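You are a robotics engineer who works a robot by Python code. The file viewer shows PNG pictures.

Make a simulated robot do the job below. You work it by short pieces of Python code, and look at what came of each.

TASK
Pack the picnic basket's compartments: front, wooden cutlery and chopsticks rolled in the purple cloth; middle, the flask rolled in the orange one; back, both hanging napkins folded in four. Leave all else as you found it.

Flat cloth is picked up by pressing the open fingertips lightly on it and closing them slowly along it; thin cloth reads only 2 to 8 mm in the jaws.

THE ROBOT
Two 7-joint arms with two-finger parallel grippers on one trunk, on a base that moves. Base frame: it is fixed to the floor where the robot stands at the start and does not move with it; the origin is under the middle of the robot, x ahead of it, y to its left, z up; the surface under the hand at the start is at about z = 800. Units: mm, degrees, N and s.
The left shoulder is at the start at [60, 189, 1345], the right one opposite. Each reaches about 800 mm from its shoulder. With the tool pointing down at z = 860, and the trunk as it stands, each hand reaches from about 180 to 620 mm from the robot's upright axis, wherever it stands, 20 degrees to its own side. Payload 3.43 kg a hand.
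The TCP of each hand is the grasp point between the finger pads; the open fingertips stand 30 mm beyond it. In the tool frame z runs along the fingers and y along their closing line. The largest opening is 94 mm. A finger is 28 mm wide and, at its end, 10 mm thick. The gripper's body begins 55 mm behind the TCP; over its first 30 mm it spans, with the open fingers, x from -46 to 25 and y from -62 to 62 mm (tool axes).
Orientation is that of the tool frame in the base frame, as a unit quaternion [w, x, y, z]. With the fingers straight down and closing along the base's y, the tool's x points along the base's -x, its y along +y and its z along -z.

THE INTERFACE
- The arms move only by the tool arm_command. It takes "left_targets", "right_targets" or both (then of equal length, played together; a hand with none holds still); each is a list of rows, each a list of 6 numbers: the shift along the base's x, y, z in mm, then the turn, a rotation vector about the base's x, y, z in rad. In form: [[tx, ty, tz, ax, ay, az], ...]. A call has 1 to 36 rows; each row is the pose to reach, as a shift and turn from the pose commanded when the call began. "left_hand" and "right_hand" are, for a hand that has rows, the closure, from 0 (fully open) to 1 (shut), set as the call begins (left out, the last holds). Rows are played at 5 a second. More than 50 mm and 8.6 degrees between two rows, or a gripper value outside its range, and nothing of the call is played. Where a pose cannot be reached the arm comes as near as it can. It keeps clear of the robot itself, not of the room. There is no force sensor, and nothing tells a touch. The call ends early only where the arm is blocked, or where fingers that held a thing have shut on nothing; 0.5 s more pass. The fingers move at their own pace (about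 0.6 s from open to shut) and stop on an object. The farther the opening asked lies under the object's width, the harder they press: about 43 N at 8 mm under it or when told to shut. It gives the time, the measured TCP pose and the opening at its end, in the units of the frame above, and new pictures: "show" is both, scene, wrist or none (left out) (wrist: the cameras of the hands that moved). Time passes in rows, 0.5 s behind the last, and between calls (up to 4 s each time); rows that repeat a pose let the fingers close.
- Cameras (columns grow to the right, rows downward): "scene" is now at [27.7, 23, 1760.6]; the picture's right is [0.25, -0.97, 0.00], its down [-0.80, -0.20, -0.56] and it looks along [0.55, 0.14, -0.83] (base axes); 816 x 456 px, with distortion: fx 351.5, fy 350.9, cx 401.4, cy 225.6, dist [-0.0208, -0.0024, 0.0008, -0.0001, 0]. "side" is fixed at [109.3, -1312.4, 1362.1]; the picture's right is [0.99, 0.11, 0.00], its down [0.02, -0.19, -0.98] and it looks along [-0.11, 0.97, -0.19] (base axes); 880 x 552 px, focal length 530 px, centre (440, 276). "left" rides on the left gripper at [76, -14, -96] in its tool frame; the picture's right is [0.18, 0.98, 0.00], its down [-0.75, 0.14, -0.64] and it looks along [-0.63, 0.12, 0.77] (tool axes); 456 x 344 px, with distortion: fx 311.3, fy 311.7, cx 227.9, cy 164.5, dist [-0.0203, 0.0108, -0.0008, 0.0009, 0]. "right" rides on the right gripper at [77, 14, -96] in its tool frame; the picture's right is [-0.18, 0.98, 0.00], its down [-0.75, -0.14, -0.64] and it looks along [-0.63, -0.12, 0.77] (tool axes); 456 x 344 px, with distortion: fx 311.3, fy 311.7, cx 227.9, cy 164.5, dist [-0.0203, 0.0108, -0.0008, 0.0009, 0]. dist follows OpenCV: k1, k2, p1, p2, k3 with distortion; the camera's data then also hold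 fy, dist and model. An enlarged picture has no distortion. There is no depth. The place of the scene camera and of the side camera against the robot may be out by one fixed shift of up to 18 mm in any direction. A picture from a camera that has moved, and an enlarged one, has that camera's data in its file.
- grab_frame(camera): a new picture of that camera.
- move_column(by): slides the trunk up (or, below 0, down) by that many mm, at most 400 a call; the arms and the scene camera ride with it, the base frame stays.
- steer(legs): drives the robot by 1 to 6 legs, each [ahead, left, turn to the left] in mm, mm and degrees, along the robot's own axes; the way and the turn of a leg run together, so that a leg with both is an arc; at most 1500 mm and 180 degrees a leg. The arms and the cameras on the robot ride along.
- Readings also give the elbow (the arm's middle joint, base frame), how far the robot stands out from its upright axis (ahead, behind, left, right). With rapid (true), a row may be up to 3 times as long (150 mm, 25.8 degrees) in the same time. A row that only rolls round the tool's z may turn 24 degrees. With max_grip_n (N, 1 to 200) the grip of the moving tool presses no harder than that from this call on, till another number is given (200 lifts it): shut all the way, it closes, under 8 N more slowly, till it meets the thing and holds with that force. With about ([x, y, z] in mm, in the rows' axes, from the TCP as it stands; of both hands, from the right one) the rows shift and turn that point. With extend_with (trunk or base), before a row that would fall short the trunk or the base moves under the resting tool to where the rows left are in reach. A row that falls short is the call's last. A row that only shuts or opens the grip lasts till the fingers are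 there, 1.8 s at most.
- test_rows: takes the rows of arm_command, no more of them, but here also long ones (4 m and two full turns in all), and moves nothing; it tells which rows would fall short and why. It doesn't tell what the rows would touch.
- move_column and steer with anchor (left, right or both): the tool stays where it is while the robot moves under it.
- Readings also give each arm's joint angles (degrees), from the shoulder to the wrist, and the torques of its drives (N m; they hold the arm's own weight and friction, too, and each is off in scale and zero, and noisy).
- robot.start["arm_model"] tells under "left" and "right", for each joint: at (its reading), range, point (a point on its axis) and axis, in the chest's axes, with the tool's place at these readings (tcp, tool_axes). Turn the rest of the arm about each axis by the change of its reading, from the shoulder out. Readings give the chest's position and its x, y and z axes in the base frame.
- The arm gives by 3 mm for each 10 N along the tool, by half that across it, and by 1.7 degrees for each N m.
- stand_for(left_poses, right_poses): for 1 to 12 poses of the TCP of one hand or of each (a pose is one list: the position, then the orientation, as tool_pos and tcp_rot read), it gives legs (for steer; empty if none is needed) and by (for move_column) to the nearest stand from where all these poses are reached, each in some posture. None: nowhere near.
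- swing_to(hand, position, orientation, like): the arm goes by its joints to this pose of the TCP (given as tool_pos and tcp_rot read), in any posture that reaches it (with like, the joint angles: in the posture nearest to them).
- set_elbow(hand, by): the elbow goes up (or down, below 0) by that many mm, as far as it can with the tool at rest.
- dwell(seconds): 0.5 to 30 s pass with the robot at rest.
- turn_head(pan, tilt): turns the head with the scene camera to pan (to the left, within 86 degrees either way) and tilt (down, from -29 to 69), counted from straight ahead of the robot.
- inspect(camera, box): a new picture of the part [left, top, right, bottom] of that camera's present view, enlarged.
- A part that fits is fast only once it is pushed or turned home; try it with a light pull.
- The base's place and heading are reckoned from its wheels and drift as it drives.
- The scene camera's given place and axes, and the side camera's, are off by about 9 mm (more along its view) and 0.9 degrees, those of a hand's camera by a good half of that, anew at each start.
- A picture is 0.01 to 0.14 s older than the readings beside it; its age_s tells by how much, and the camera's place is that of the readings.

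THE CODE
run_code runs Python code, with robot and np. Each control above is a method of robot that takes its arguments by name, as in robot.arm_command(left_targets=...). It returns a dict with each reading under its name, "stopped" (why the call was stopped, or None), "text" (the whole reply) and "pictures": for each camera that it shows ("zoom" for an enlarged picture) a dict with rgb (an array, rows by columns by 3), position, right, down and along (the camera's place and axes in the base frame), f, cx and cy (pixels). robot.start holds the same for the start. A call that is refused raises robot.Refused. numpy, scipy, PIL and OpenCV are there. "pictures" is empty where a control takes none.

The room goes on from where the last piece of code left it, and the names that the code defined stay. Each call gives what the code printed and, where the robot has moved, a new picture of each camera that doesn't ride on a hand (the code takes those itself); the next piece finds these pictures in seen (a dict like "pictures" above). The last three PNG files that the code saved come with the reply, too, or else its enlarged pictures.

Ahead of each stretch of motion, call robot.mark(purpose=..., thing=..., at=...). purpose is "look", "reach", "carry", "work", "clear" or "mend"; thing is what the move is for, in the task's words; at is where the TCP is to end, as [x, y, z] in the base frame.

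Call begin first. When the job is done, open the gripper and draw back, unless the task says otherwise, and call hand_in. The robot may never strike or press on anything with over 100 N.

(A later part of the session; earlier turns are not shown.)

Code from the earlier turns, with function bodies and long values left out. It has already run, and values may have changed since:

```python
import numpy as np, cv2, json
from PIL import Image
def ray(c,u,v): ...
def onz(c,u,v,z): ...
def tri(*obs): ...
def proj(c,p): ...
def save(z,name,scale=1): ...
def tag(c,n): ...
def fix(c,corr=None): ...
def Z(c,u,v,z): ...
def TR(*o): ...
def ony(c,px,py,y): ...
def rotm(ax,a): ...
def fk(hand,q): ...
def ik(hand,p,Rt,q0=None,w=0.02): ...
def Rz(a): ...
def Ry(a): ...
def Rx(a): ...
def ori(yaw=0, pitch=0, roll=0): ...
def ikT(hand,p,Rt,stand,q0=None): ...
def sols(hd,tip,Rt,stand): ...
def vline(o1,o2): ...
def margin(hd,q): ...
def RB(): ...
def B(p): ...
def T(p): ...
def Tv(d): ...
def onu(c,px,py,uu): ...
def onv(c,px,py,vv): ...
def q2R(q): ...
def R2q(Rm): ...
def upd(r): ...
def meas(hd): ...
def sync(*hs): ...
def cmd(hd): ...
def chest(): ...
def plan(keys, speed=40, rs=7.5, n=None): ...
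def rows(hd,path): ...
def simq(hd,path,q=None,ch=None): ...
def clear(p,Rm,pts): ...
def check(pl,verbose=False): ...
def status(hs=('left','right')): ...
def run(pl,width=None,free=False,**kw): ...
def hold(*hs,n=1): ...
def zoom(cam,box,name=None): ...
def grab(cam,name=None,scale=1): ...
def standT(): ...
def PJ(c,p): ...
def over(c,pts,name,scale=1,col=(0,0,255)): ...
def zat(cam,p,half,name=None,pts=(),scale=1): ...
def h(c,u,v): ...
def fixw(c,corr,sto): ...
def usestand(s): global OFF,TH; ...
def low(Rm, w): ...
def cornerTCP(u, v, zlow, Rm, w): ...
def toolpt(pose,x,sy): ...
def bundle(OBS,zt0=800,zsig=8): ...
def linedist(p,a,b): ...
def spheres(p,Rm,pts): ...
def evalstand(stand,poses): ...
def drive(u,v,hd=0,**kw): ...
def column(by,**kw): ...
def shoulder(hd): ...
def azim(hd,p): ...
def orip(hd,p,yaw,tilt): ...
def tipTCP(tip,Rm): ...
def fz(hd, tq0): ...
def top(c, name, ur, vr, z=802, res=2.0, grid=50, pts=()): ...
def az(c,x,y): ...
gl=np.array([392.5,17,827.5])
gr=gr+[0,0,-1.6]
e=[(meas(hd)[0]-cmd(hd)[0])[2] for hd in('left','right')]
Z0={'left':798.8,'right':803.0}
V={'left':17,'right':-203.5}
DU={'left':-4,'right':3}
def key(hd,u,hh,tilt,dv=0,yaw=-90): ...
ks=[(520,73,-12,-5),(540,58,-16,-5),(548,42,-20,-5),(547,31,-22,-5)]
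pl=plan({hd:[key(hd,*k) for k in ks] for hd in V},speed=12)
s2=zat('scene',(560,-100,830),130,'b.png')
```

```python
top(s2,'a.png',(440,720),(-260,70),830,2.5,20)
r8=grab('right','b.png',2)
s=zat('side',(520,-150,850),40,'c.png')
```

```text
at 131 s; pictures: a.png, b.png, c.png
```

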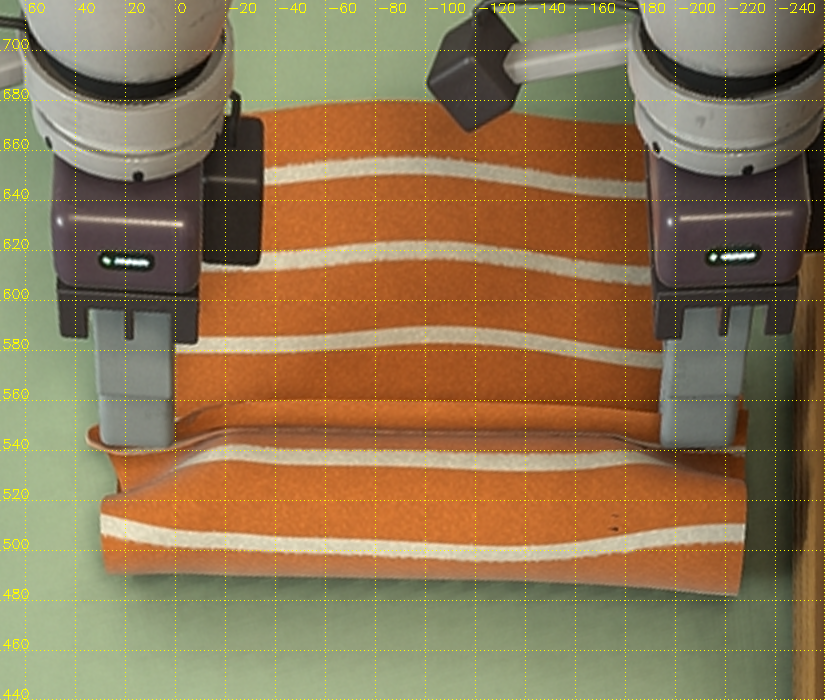

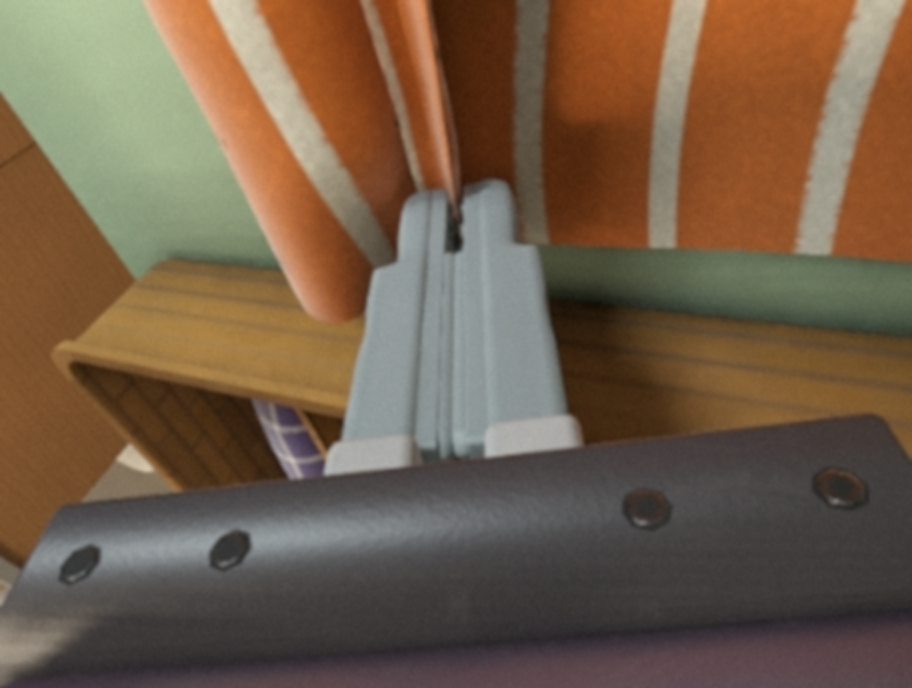

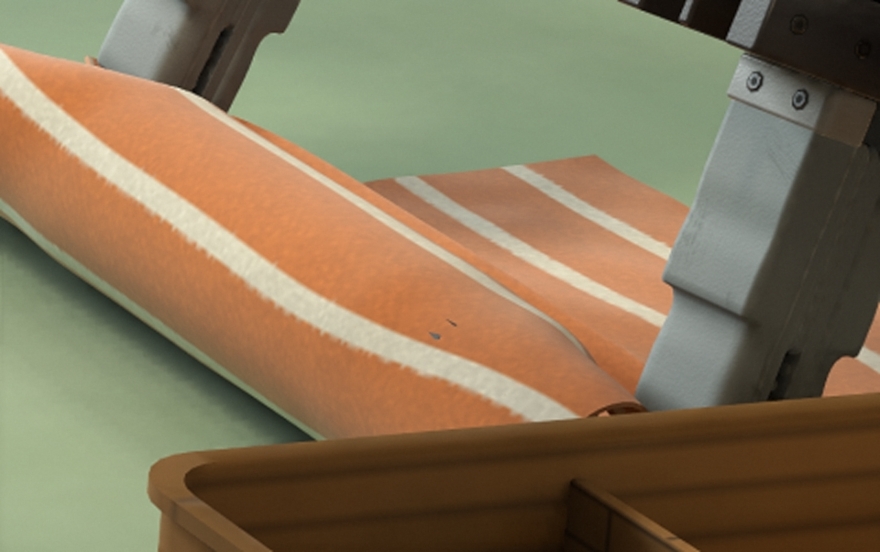

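```python
ks=[(551,27,-22,-5),(565,20,-18,-5),(590,26,-10,-5),(640,30,-2,-6),(668,21,0,-7)]
pl=plan({hd:[key(hd,*k) for k in ks] for hd in V},speed=18)
pl={hd:[cmd(hd)]*2+pl[hd] for hd in V}
check(pl)
robot.mark(purpose='reach',thing='orange cloth, far edge',at=B(pl['left'][-1][0]).tolist())
r=run(pl,width={'left':28,'right':28},free=True)
l8=grab('left');r8=grab('right')
a=top(l8,None,(600,740),(-40,80),797.3,4,20);b=top(r8,None,(600,740),(-260,-140),804.5,4,20)
Image.fromarray(np.hstack([a,b])).save('b.png')
s=zat('side',(580,-100,850),80,'c.png')
save(l8,'a.png',2)
```

```text
left 10 rows; err 0.0 end q [-10.3  56.8  40.2  48.3   0.   34.7 -79.4] max dq [0.7 3.1 1.8 2.7 0.1 5.8 0.6] {'yellow': 15, 'teal': 48}
right 10 rows; err 0.0 end q [-8.9 72.3  3.  75.7 -0.1 28.9 98.7] max dq [0.6 2.4 0.9 3.1 0.7 6.1 0.7] {'teal': 5, 'flask': 13, 'basket': 41}
every row is in reach
left at [663.8   9.7 849.4] err [-0.2 -0.3 -0.4] [0.2 0.1 0.1] w 27.7 q [-10.5, 56.6, 39.9, 49.0, -0.4, 34.6, -78.7] tq [-0.13, -13.34, -7.11, -3.39, -0.02, -0.01, -0.03]
right at [ 671.2 -210.7  854.3] err [ 0.2 -0.2  0.3] [ 0.2 -0.  -0. ] w 28.5 q [-8.7, 71.3, 4.2, 75.7, 0.3, 28.5, 98.3] tq [-0.04, -17.44, -9.03, -2.94, -0.02, -0.06, 0.04]
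at 134 s; pictures: scene, side, b.png, c.png, a.png
```

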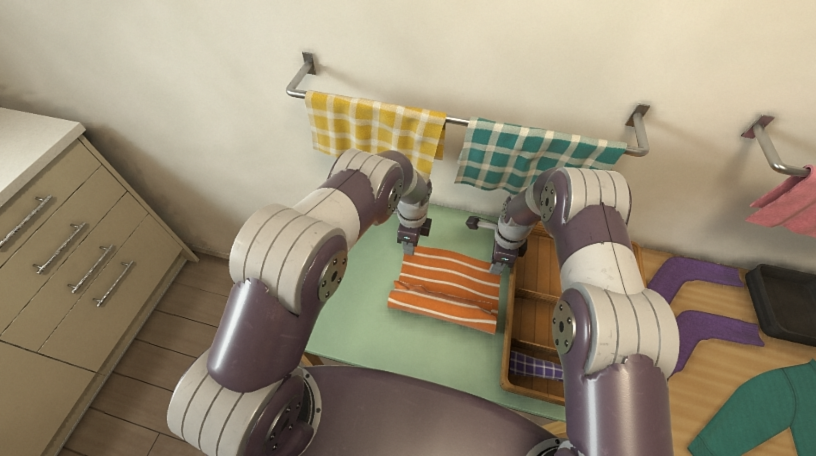

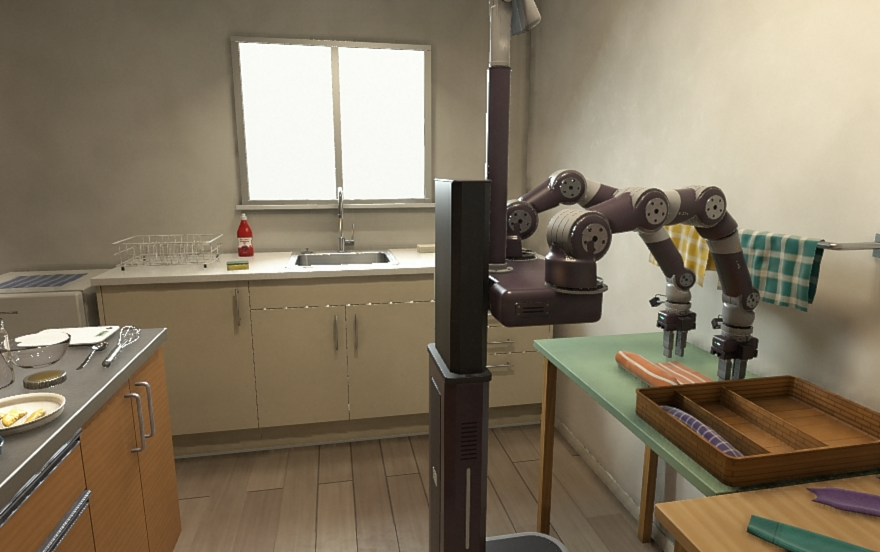

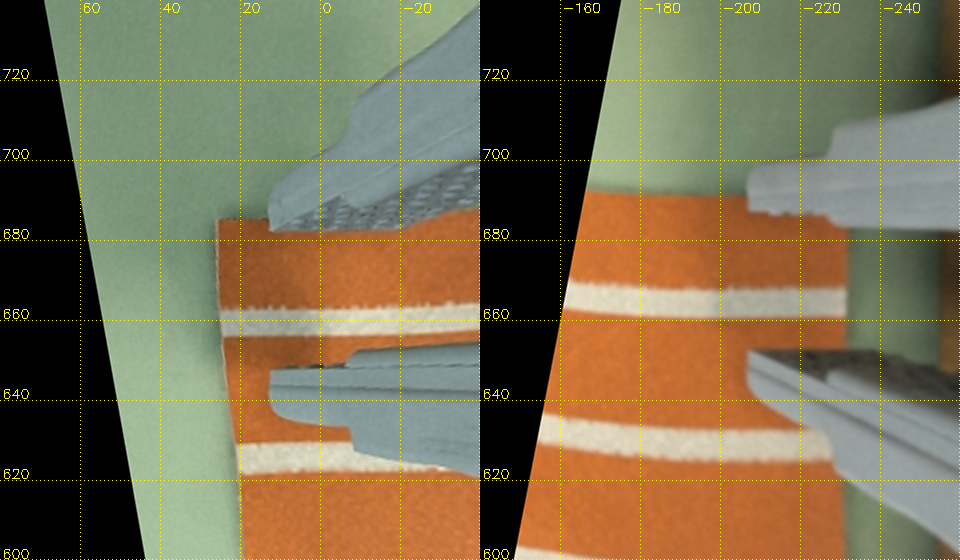

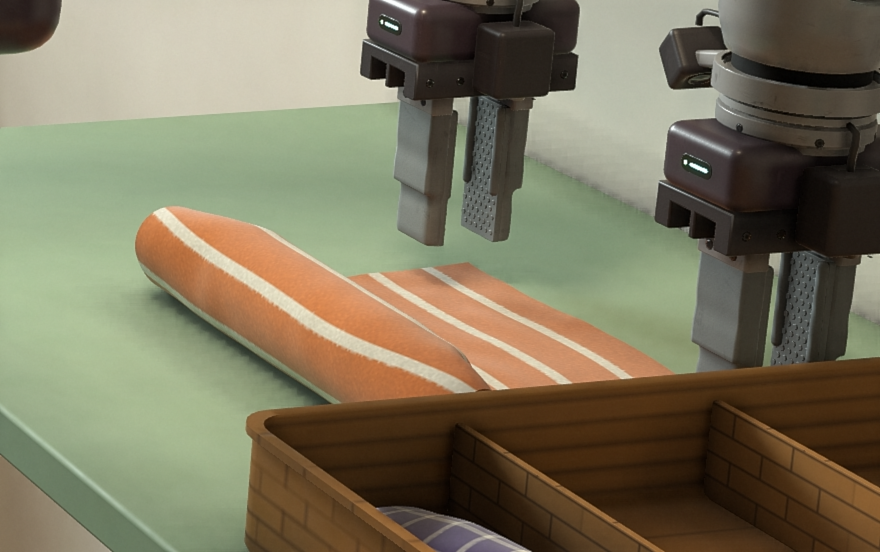

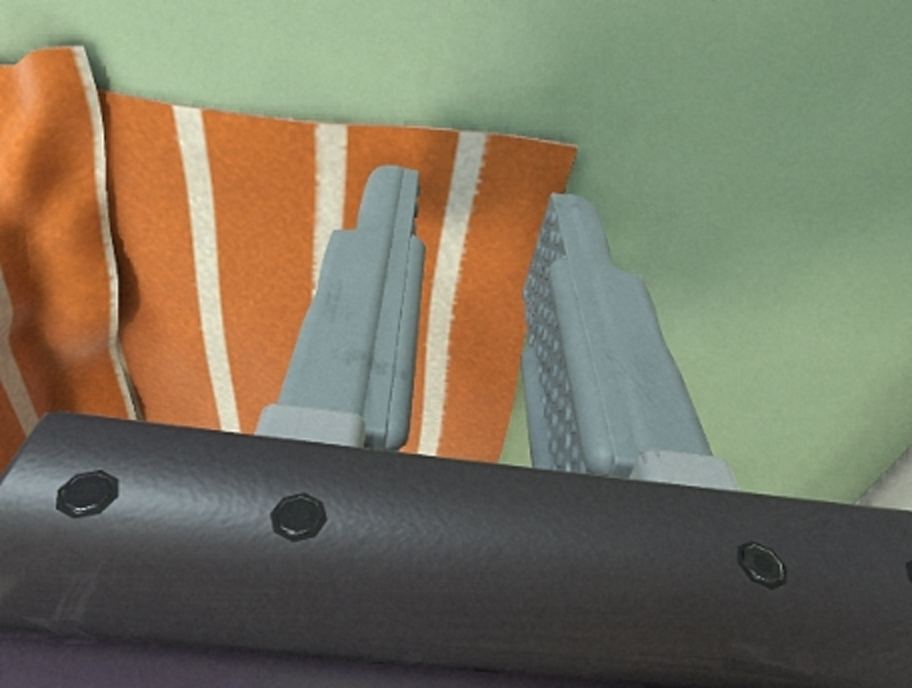

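```python
def pinch(G,mark,shift=0,yaw=-90,w=None):
    hs=list(G)
    r=run(plan({hd:[(np.array(G[hd])+[0,0,8],ori(yaw)),(G[hd],ori(yaw))] for hd in hs},speed=8),width=w)
    for it in range(2):
        e={hd:(meas(hd)[0]-cmd(hd)[0])[2] for hd in hs}
        bad=[hd for hd in hs if not 1.0<e[hd]<3.2]
        if not bad: break
        run({hd:[(cmd(hd)[0]+[0,0,(e[hd]-1.9) if e[hd]>0.5 else -2.0],ori(yaw))] for hd in bad})
    e={hd:(meas(hd)[0]-cmd(hd)[0])[2] for hd in hs}
    if min(e.values())>0.9:
        robot.mark(purpose='work',thing=mark,at=B(cmd(hs[0])[0]).tolist())
        run({hd:[(cmd(hd)[0]+[min(i,5)*shift/5,0,0],ori(yaw)) for i in range(7)] for hd in hs},width={hd:0 for hd in hs},max_grip_n=7.5)
pinch({'left':(665,7,825.3),'right':(671,-212,832.3)},'orange cloth, pinch the far edge',shift=-8)
s=zat('side',(580,-100,830),80,'c.png')
l8=grab('left','a.png',2);s2=zat('scene',(580,-100,830),130);top(s2,'b.png',(440,720),(-260,70),830,2.5,20);
```

```text
left at [664.2   7.2 826.7] err [-0.8  0.2  1.4] [ 0.1 -0.1 -0.2] w 27.7 q [-10.8, 61.5, 38.7, 46.1, -0.2, 33.6, -79.0] tq [0.32, -12.11, -6.68, -3.15, 0.0, 0.09, -0.09]
right at [ 671.  -211.6  835.1] err [-0.   0.4  2.8] [ 0.1 -0.2 -0. ] w 28.1 q [-8.6, 74.6, 4.4, 73.0, 0.3, 27.8, 98.2] tq [-0.09, -14.05, -7.5, -2.66, -0.04, -0.04, 0.07]
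left at [656.7   7.  826.6] err [-0.3  0.   1.3] [ 0.1 -0.1 -0.2] w 2.7 q [-11.0, 59.7, 40.2, 47.8, -0.1, 32.1, -78.9] tq [-0.65, -11.9, -6.16, -2.5, 0.05, 0.12, -0.04]
right at [ 664.4 -211.2  834.9] err [1.4 0.8 2.6] [ 0.1 -0.1 -0. ] w 2.7 q [-8.8, 73.4, 5.2, 74.7, 0.1, 26.4, 98.5] tq [-0.19, -12.75, -5.99, -1.56, -0.04, 0.45, 0.04]
at 138 s; pictures: scene, side, c.png, a.png, b.png
```

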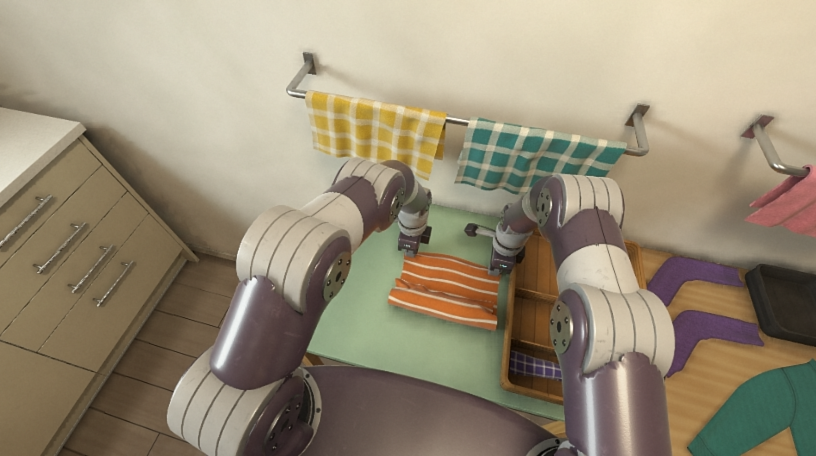

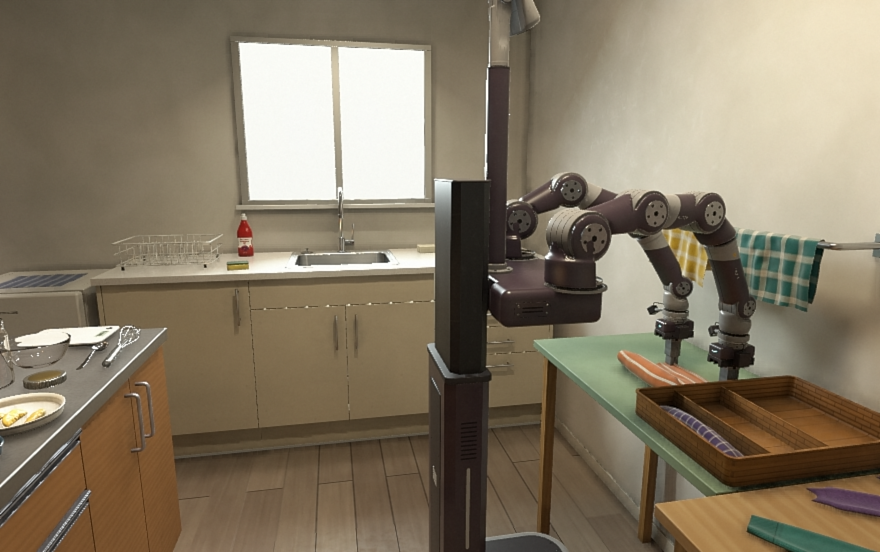

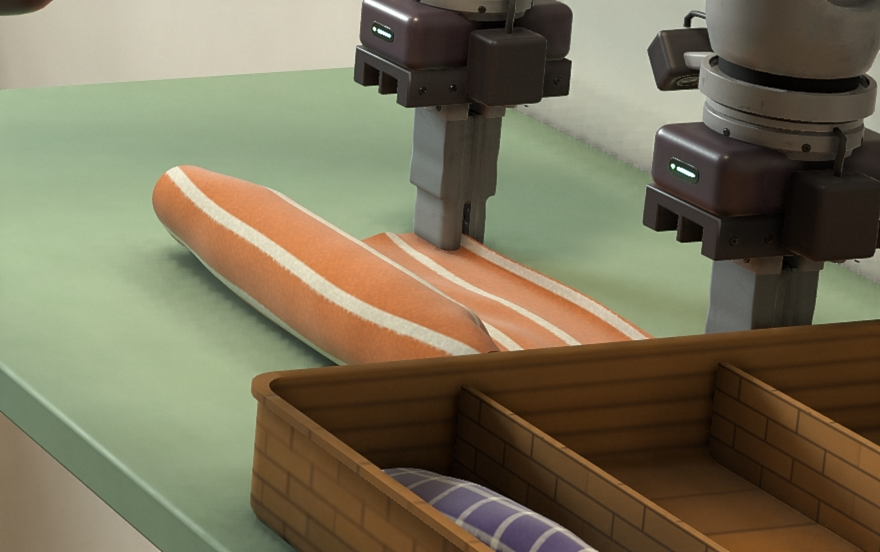

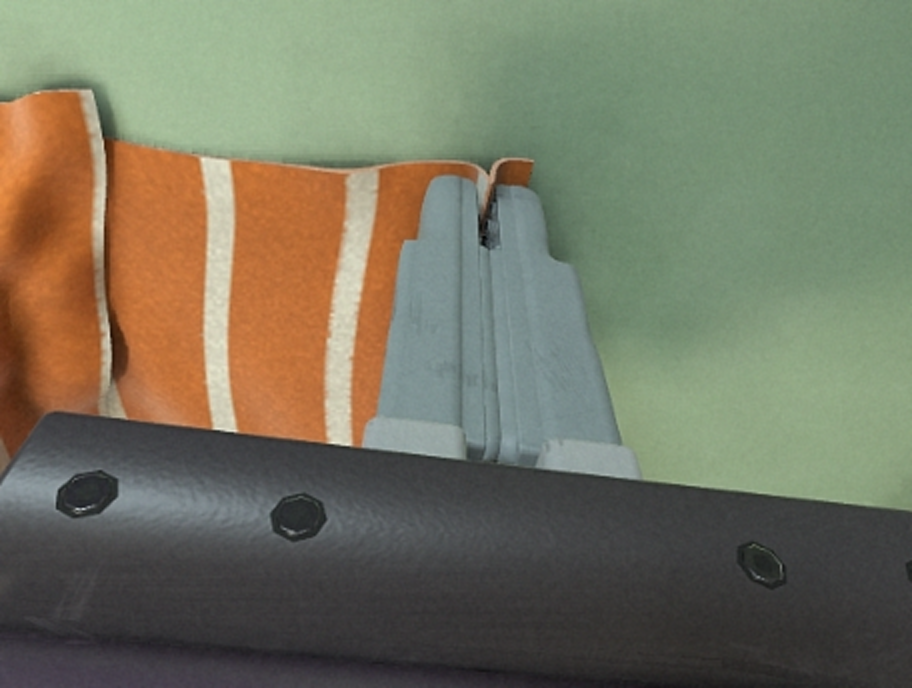

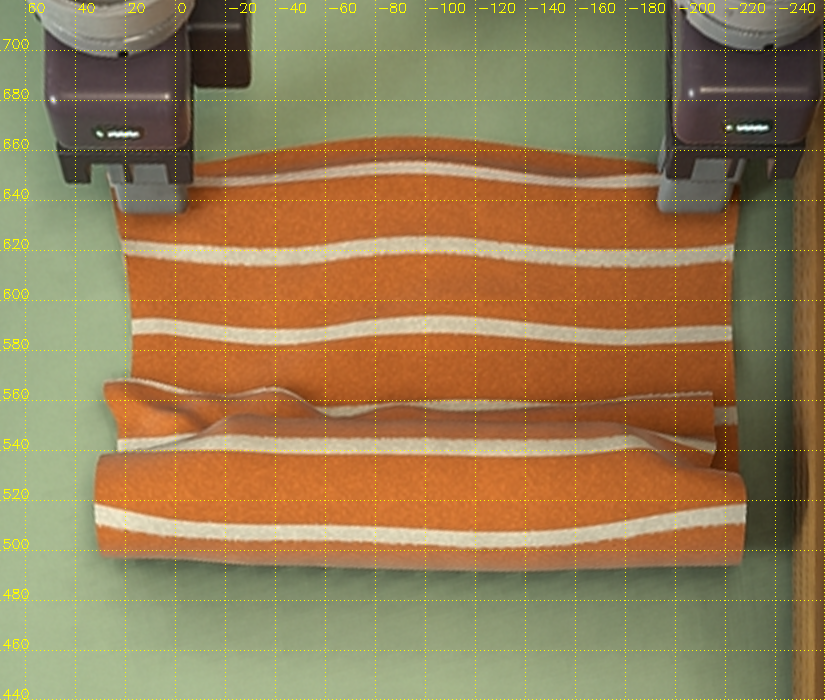

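```python
Z0={'left':797.6,'right':804.3};V={'left':7,'right':-211.3};DU={'left':-4,'right':3}
ks=[(657,16,0,0),(634,59,2,1),(596,99,5,2),(549,114,9,3),(509,104,13,4),(484,82,18,4),(476,57,23,4),(478,38,28,4),(481,30,30,4)]
pl=plan({hd:[key(hd,*k) for k in ks] for hd in V},speed=17)
pl={hd:[cmd(hd)]+pl[hd] for hd in V}
check(pl)
robot.mark(purpose='work',thing='orange cloth, wrap the tail round the flask',at=B(pl['left'][-1][0]).tolist())
r=run(pl,width={'left':0,'right':0},max_grip_n=25)
s=zat('side',(520,-100,850),80,'c.png')
l8=grab('left','a.png',2);s2=zat('scene',(520,-100,830),130);top(s2,'b.png',(400,640),(-260,70),830,2.5,20);
```

```text
left 21 rows; err 0.0 end q [-17.   17.6  86.7  87.9   0.  -42.3 -72.7] max dq [0.7 4.9 4.1 4.4 1.8 7.2 2.4] {'yellow': 22, 'teal': 50}
right 21 rows; err 0.0 end q [-14.9  50.6  39.9 119.7   0.  -60.2 104.6] max dq [0.7 3.9 3.7 4.7 2.3 8.4 2.9] {'teal': 13, 'flask': 21, 'basket': 28}
every row is in reach
left at [461.9  15.8 854.7] err [-0.7  0.4  1.1] [ 0.1 -0.1 -0. ] w 2.3 q [-17.1, 19.1, 84.4, 90.1, 0.1, -43.7, -72.9] tq [-0.21, -6.71, -4.37, -0.46, 0.06, -0.48, -0.06]
right at [ 468.5 -210.8  860.5] err [-1.   0.3  0.2] [-0.1  0.   0.1] w 2.3 q [-14.9, 49.5, 41.3, 119.2, -0.1, -60.0, 104.5] tq [0.03, -10.75, -4.28, 1.17, -0.02, -0.59, 0.02]
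at 146 s; pictures: scene, side, c.png, a.png, b.png
```

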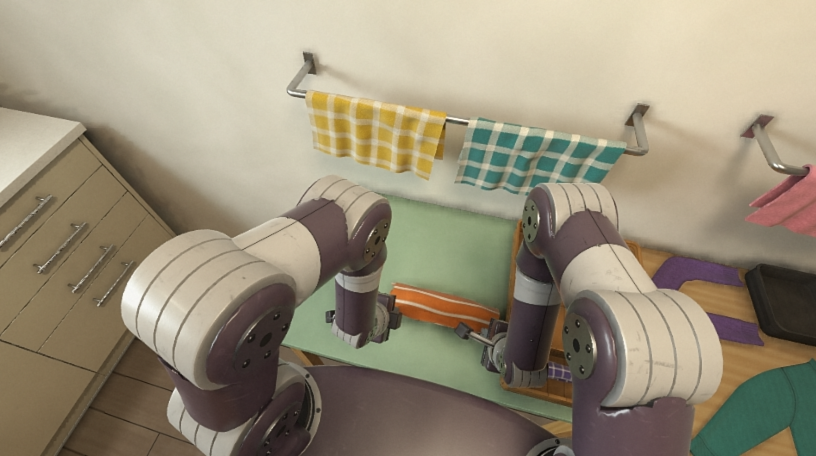

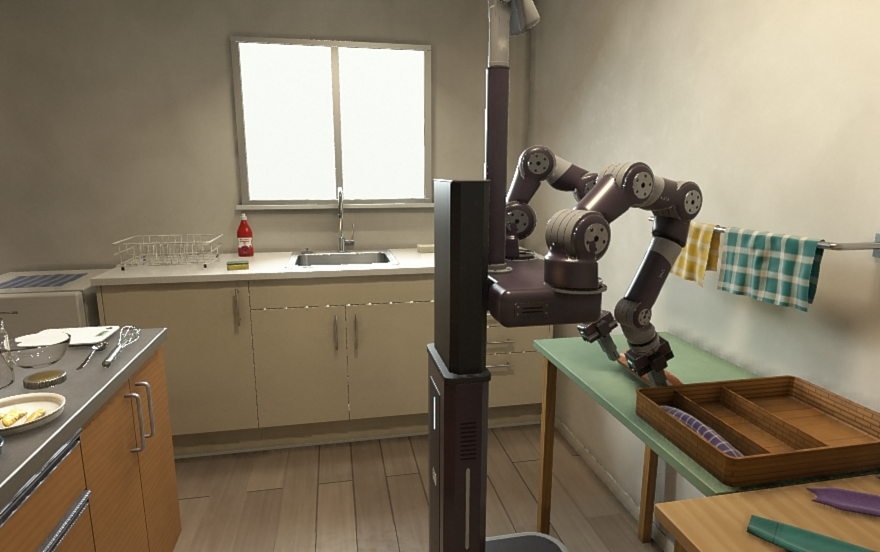

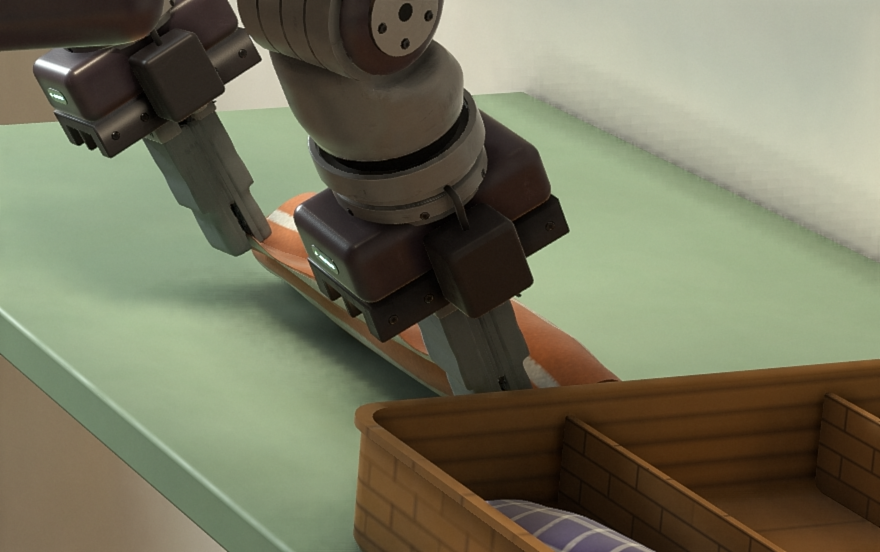

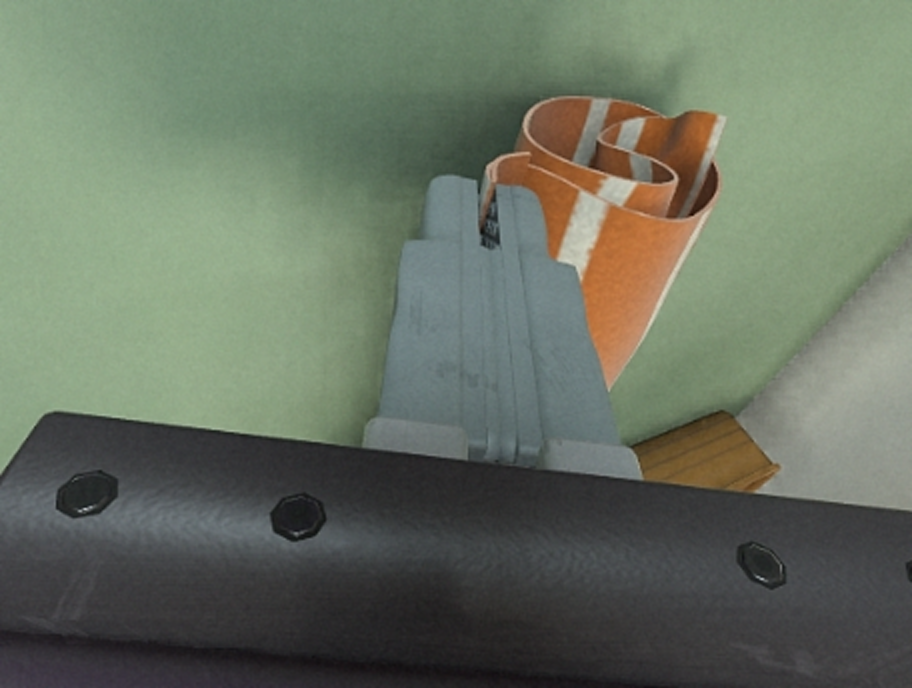

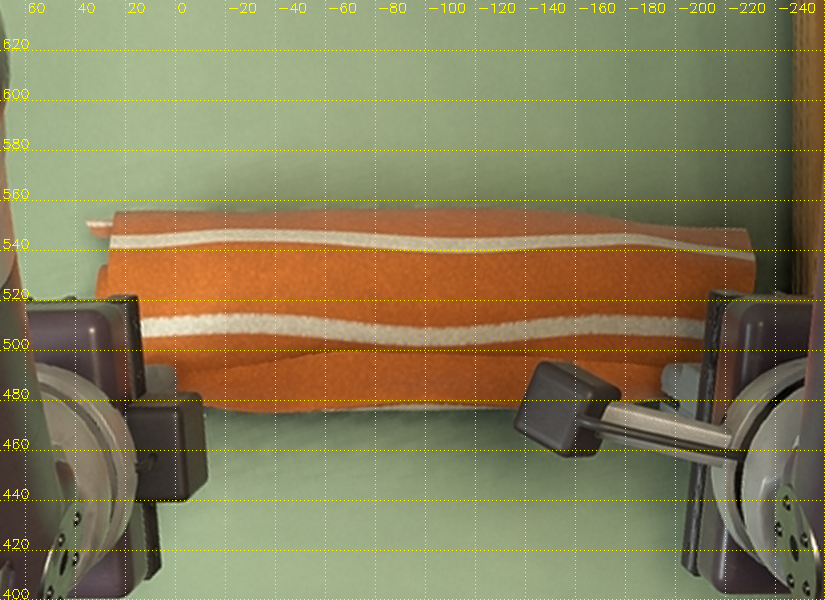

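```python
ks=[(477,25,30,4),(462,19,27,4)]
a=plan({hd:[key(hd,*k) for k in ks] for hd in V},n=3)
Rg=Ry(10)@ori(-90)
ax=np.array([521,-99,833.]);gr=ax-16*Rg[:,2]
pl=plan({'left':[key('left',*ks[0]),key('left',*ks[1]),((440,45,885),orip('left',(440,45),-90,15)),((470,95,905),ori(-80)),((480,110,905),ori(-75))],
         'right':[key('right',*ks[0]),key('right',*ks[1]),((440,-190,890),orip('right',(440,-190),-90,15)),((505,-120,915),ori(-90)),(gr-50*Rg[:,2],Rg)]},speed=24)
pl={hd:[cmd(hd)]*2+pl[hd] for hd in V}
check(pl)
robot.mark(purpose='reach',thing='orange roll',at=B(gr).tolist())
r=run(pl,width={'left':24,'right':24},free=True)
s=zat('side',(520,-100,850),80,'c.png')
r8=grab('right','a.png',2);s2=zat('scene',(520,-100,830),130);top(s2,'b.png',(400,640),(-260,70),830,2.5,20);
```

```text
left 12 rows; err 0.0 end q [  3.1  23.   52.4 100.5   0.3   4.2 -78.2] max dq [ 4.   7.6 11.1  7.1  9.8  9.5  9.1] {}
right 12 rows; err 0.0 end q [-26.6  54.8  12.8  93.3   9.3  28.4 107.8] max dq [ 3.   5.7  4.6  7.5  9.2 11.7  9.7] {'basket': 22}
every row is in reach
left at [479.3 111.  905.5] err [-0.7  1.   0.5] [-0.1 -0.1 -0.1] w 24.3 q [3.2, 31.7, 38.0, 110.9, -8.3, -0.7, -69.8] tq [-0.52, -8.41, -5.12, -1.01, -0.01, -0.04, -0.02]
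right at [533.  -98.7 897.4] err [ 0.5  0.3 -0.6] [ 0.1  0.  -0.1] w 24.3 q [-26.5, 61.6, -1.1, 102.2, 10.3, 26.4, 106.7] tq [-0.04, -15.3, -7.7, -2.24, 0.03, 0.18, 0.03]
at 154 s; pictures: scene, side, c.png, a.png, b.png
```

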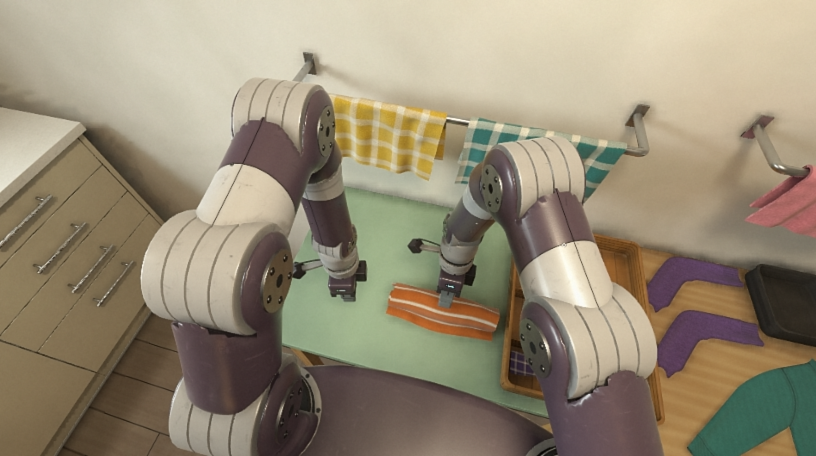

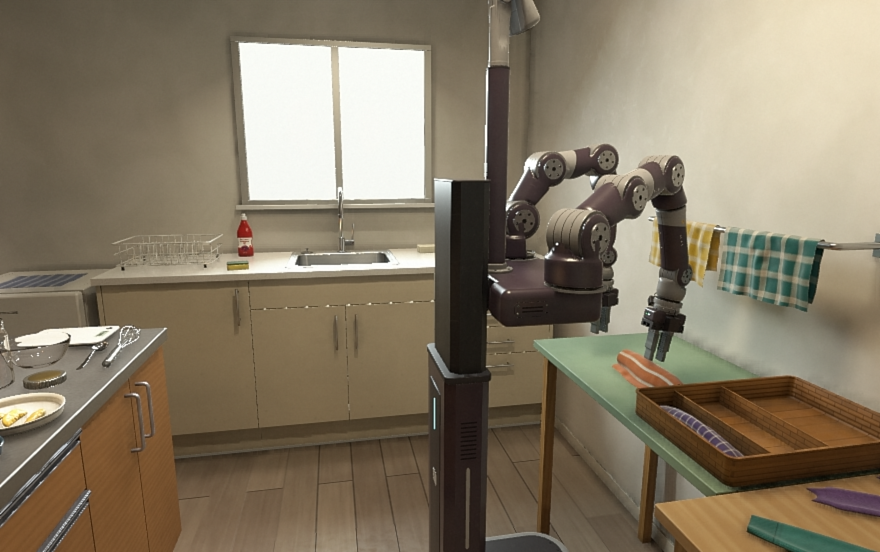

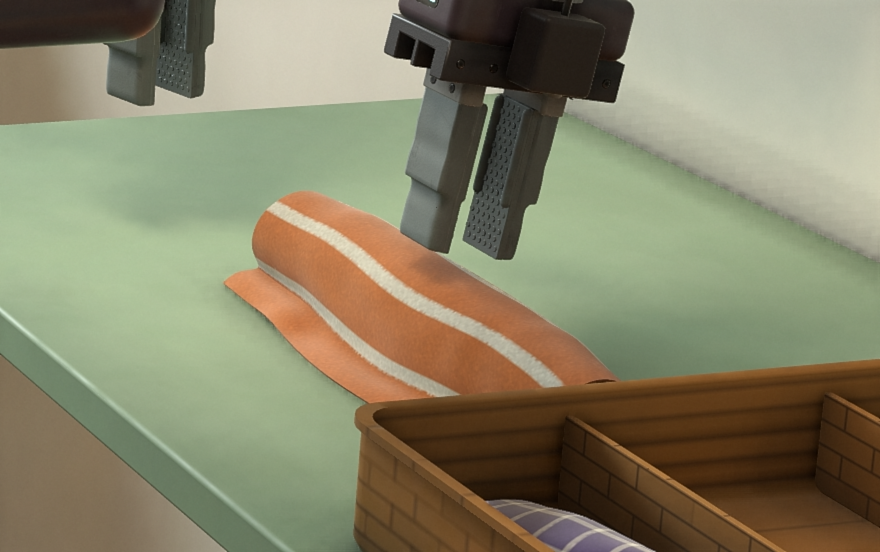

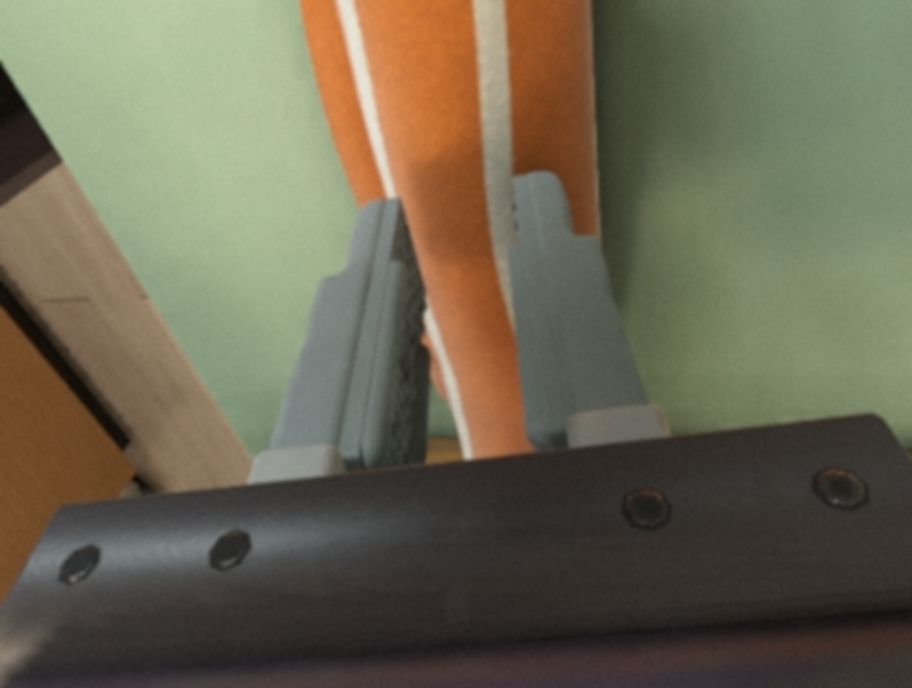

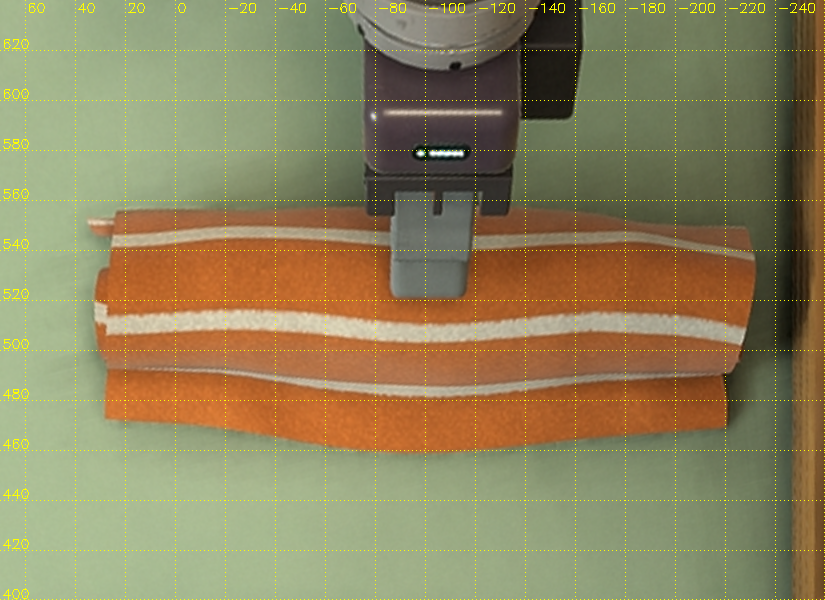

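```python
ax=np.array([523.5,-99.5,833.]);gr=ax-16*Rg[:,2]
pl=plan({'right':[(gr-25*Rg[:,2],Rg),(gr,Rg)]},speed=15)
pl={'right':[cmd('right')]+pl['right']}
r=run(pl,width={'right':84})
r=run(hold('right',n=5),width={'right':0},max_grip_n=25)
s=zat('side',(520,-100,850),80,'c.png')
r8=grab('right','a.png',2);l8=grab('left','b.png',2)
```

```text
right at [526.2 -99.9 848.6] err [-0.1 -0.4 -0.2] [ 0.1  0.1 -0.1] w 84.4 q [-26.8, 68.3, 1.0, 97.7, 12.1, 22.3, 105.0] tq [-0.21, -15.3, -7.61, -2.36, 0.09, 0.15, -0.02]
right at [526.4 -99.7 849.2] err [ 0.1 -0.2  0.4] [-0.   0.2 -0.1] w 55.1 q [-26.9, 68.3, 0.9, 97.6, 11.8, 22.7, 105.4] tq [-0.06, -16.12, -8.06, -2.05, 0.02, 0.11, 0.02]
at 159 s; pictures: scene, side, c.png, a.png, b.png
```

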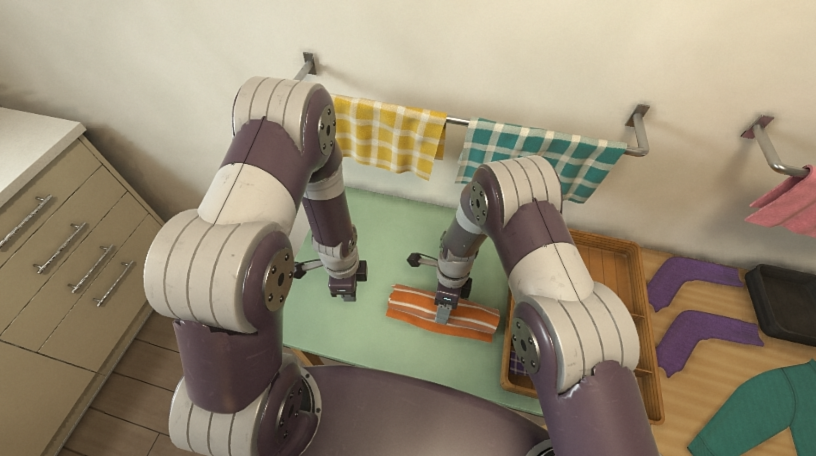

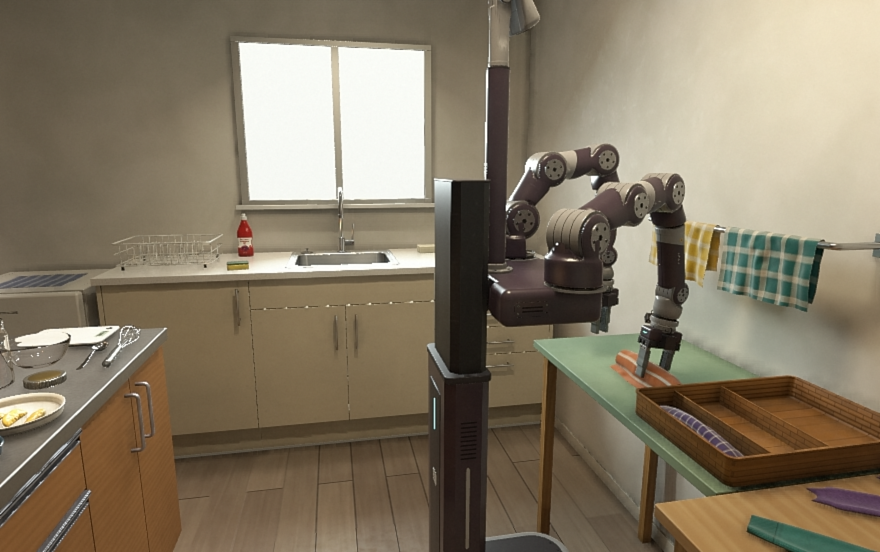

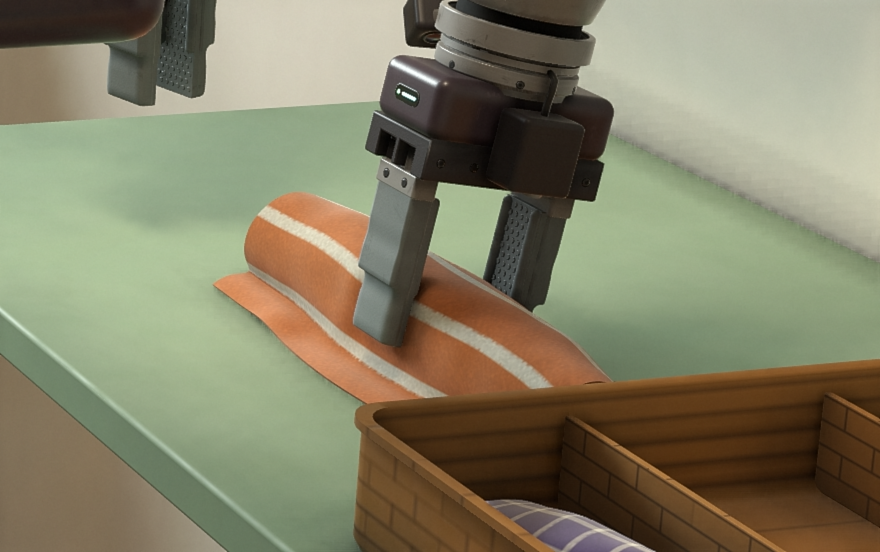

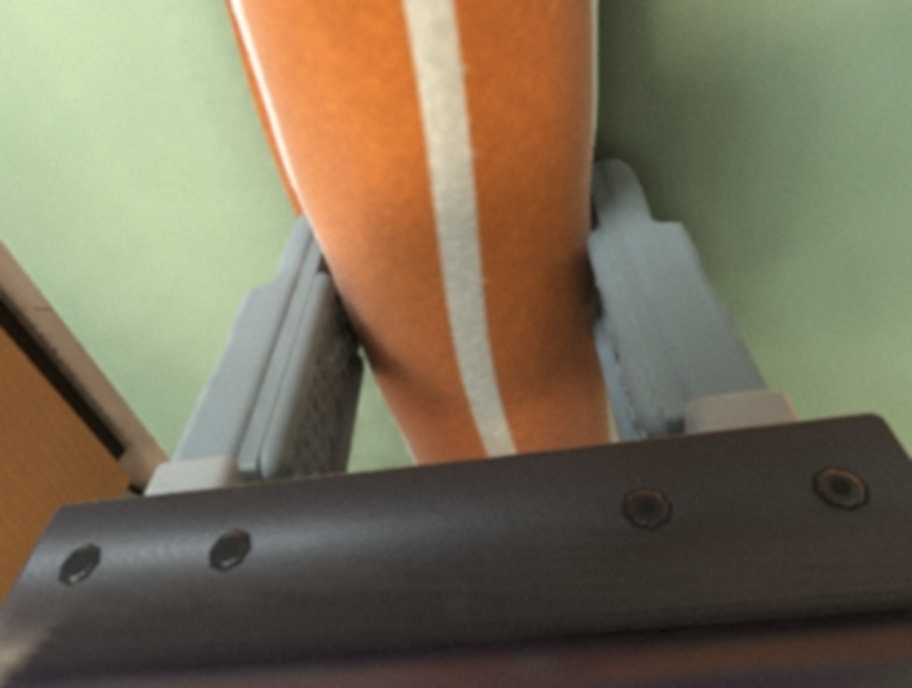

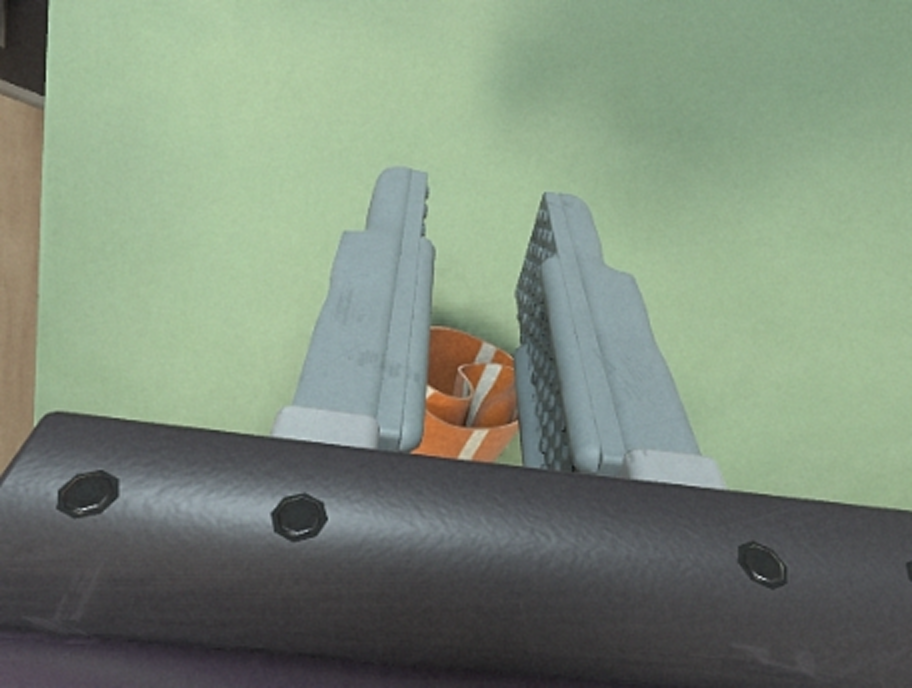

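```python
def axk(u,v,z,tilt): 
    Rm=Ry(-tilt)@ori(-90);return (np.array([u,v,z])-16*Rm[:,2],Rm)
pl=plan({'right':[axk(524,-100,865,-9),axk(530,-135,925,-7),axk(545,-300,935,-5),axk(550,-398,922,-4),axk(550,-401,895,-3)]},speed=34)
check(pl)
robot.mark(purpose='carry',thing='orange roll',at=B(axk(534,-401,842,12)[0]).tolist())
r=run(pl,free=True)
s=zat('side',(540,-400,870),110,'c.png')
r8=grab('right','a.png',2);s2=zat('scene',(540,-400,860),130,'b.png')
```

```text
right 13 rows; err 0.0 end q [ 18.1  55.8   1.4 109.4  -3.3  16.3  74.8] max dq [6.3 5.8 0.7 4.7 2.  2.4 5.2] {}
every row is in reach
right at [ 550.8 -401.1  912. ] err [-0.  -0.1  1. ] [-0.3 -0.1  0.1] w 55.1 q [18.1, 53.2, 5.5, 107.7, -3.8, 16.2, 75.2] tq [0.32, -16.03, -8.65, -2.0, 0.06, 0.18, -0.01]
at 163 s; pictures: scene, side, c.png, a.png, b.png
```

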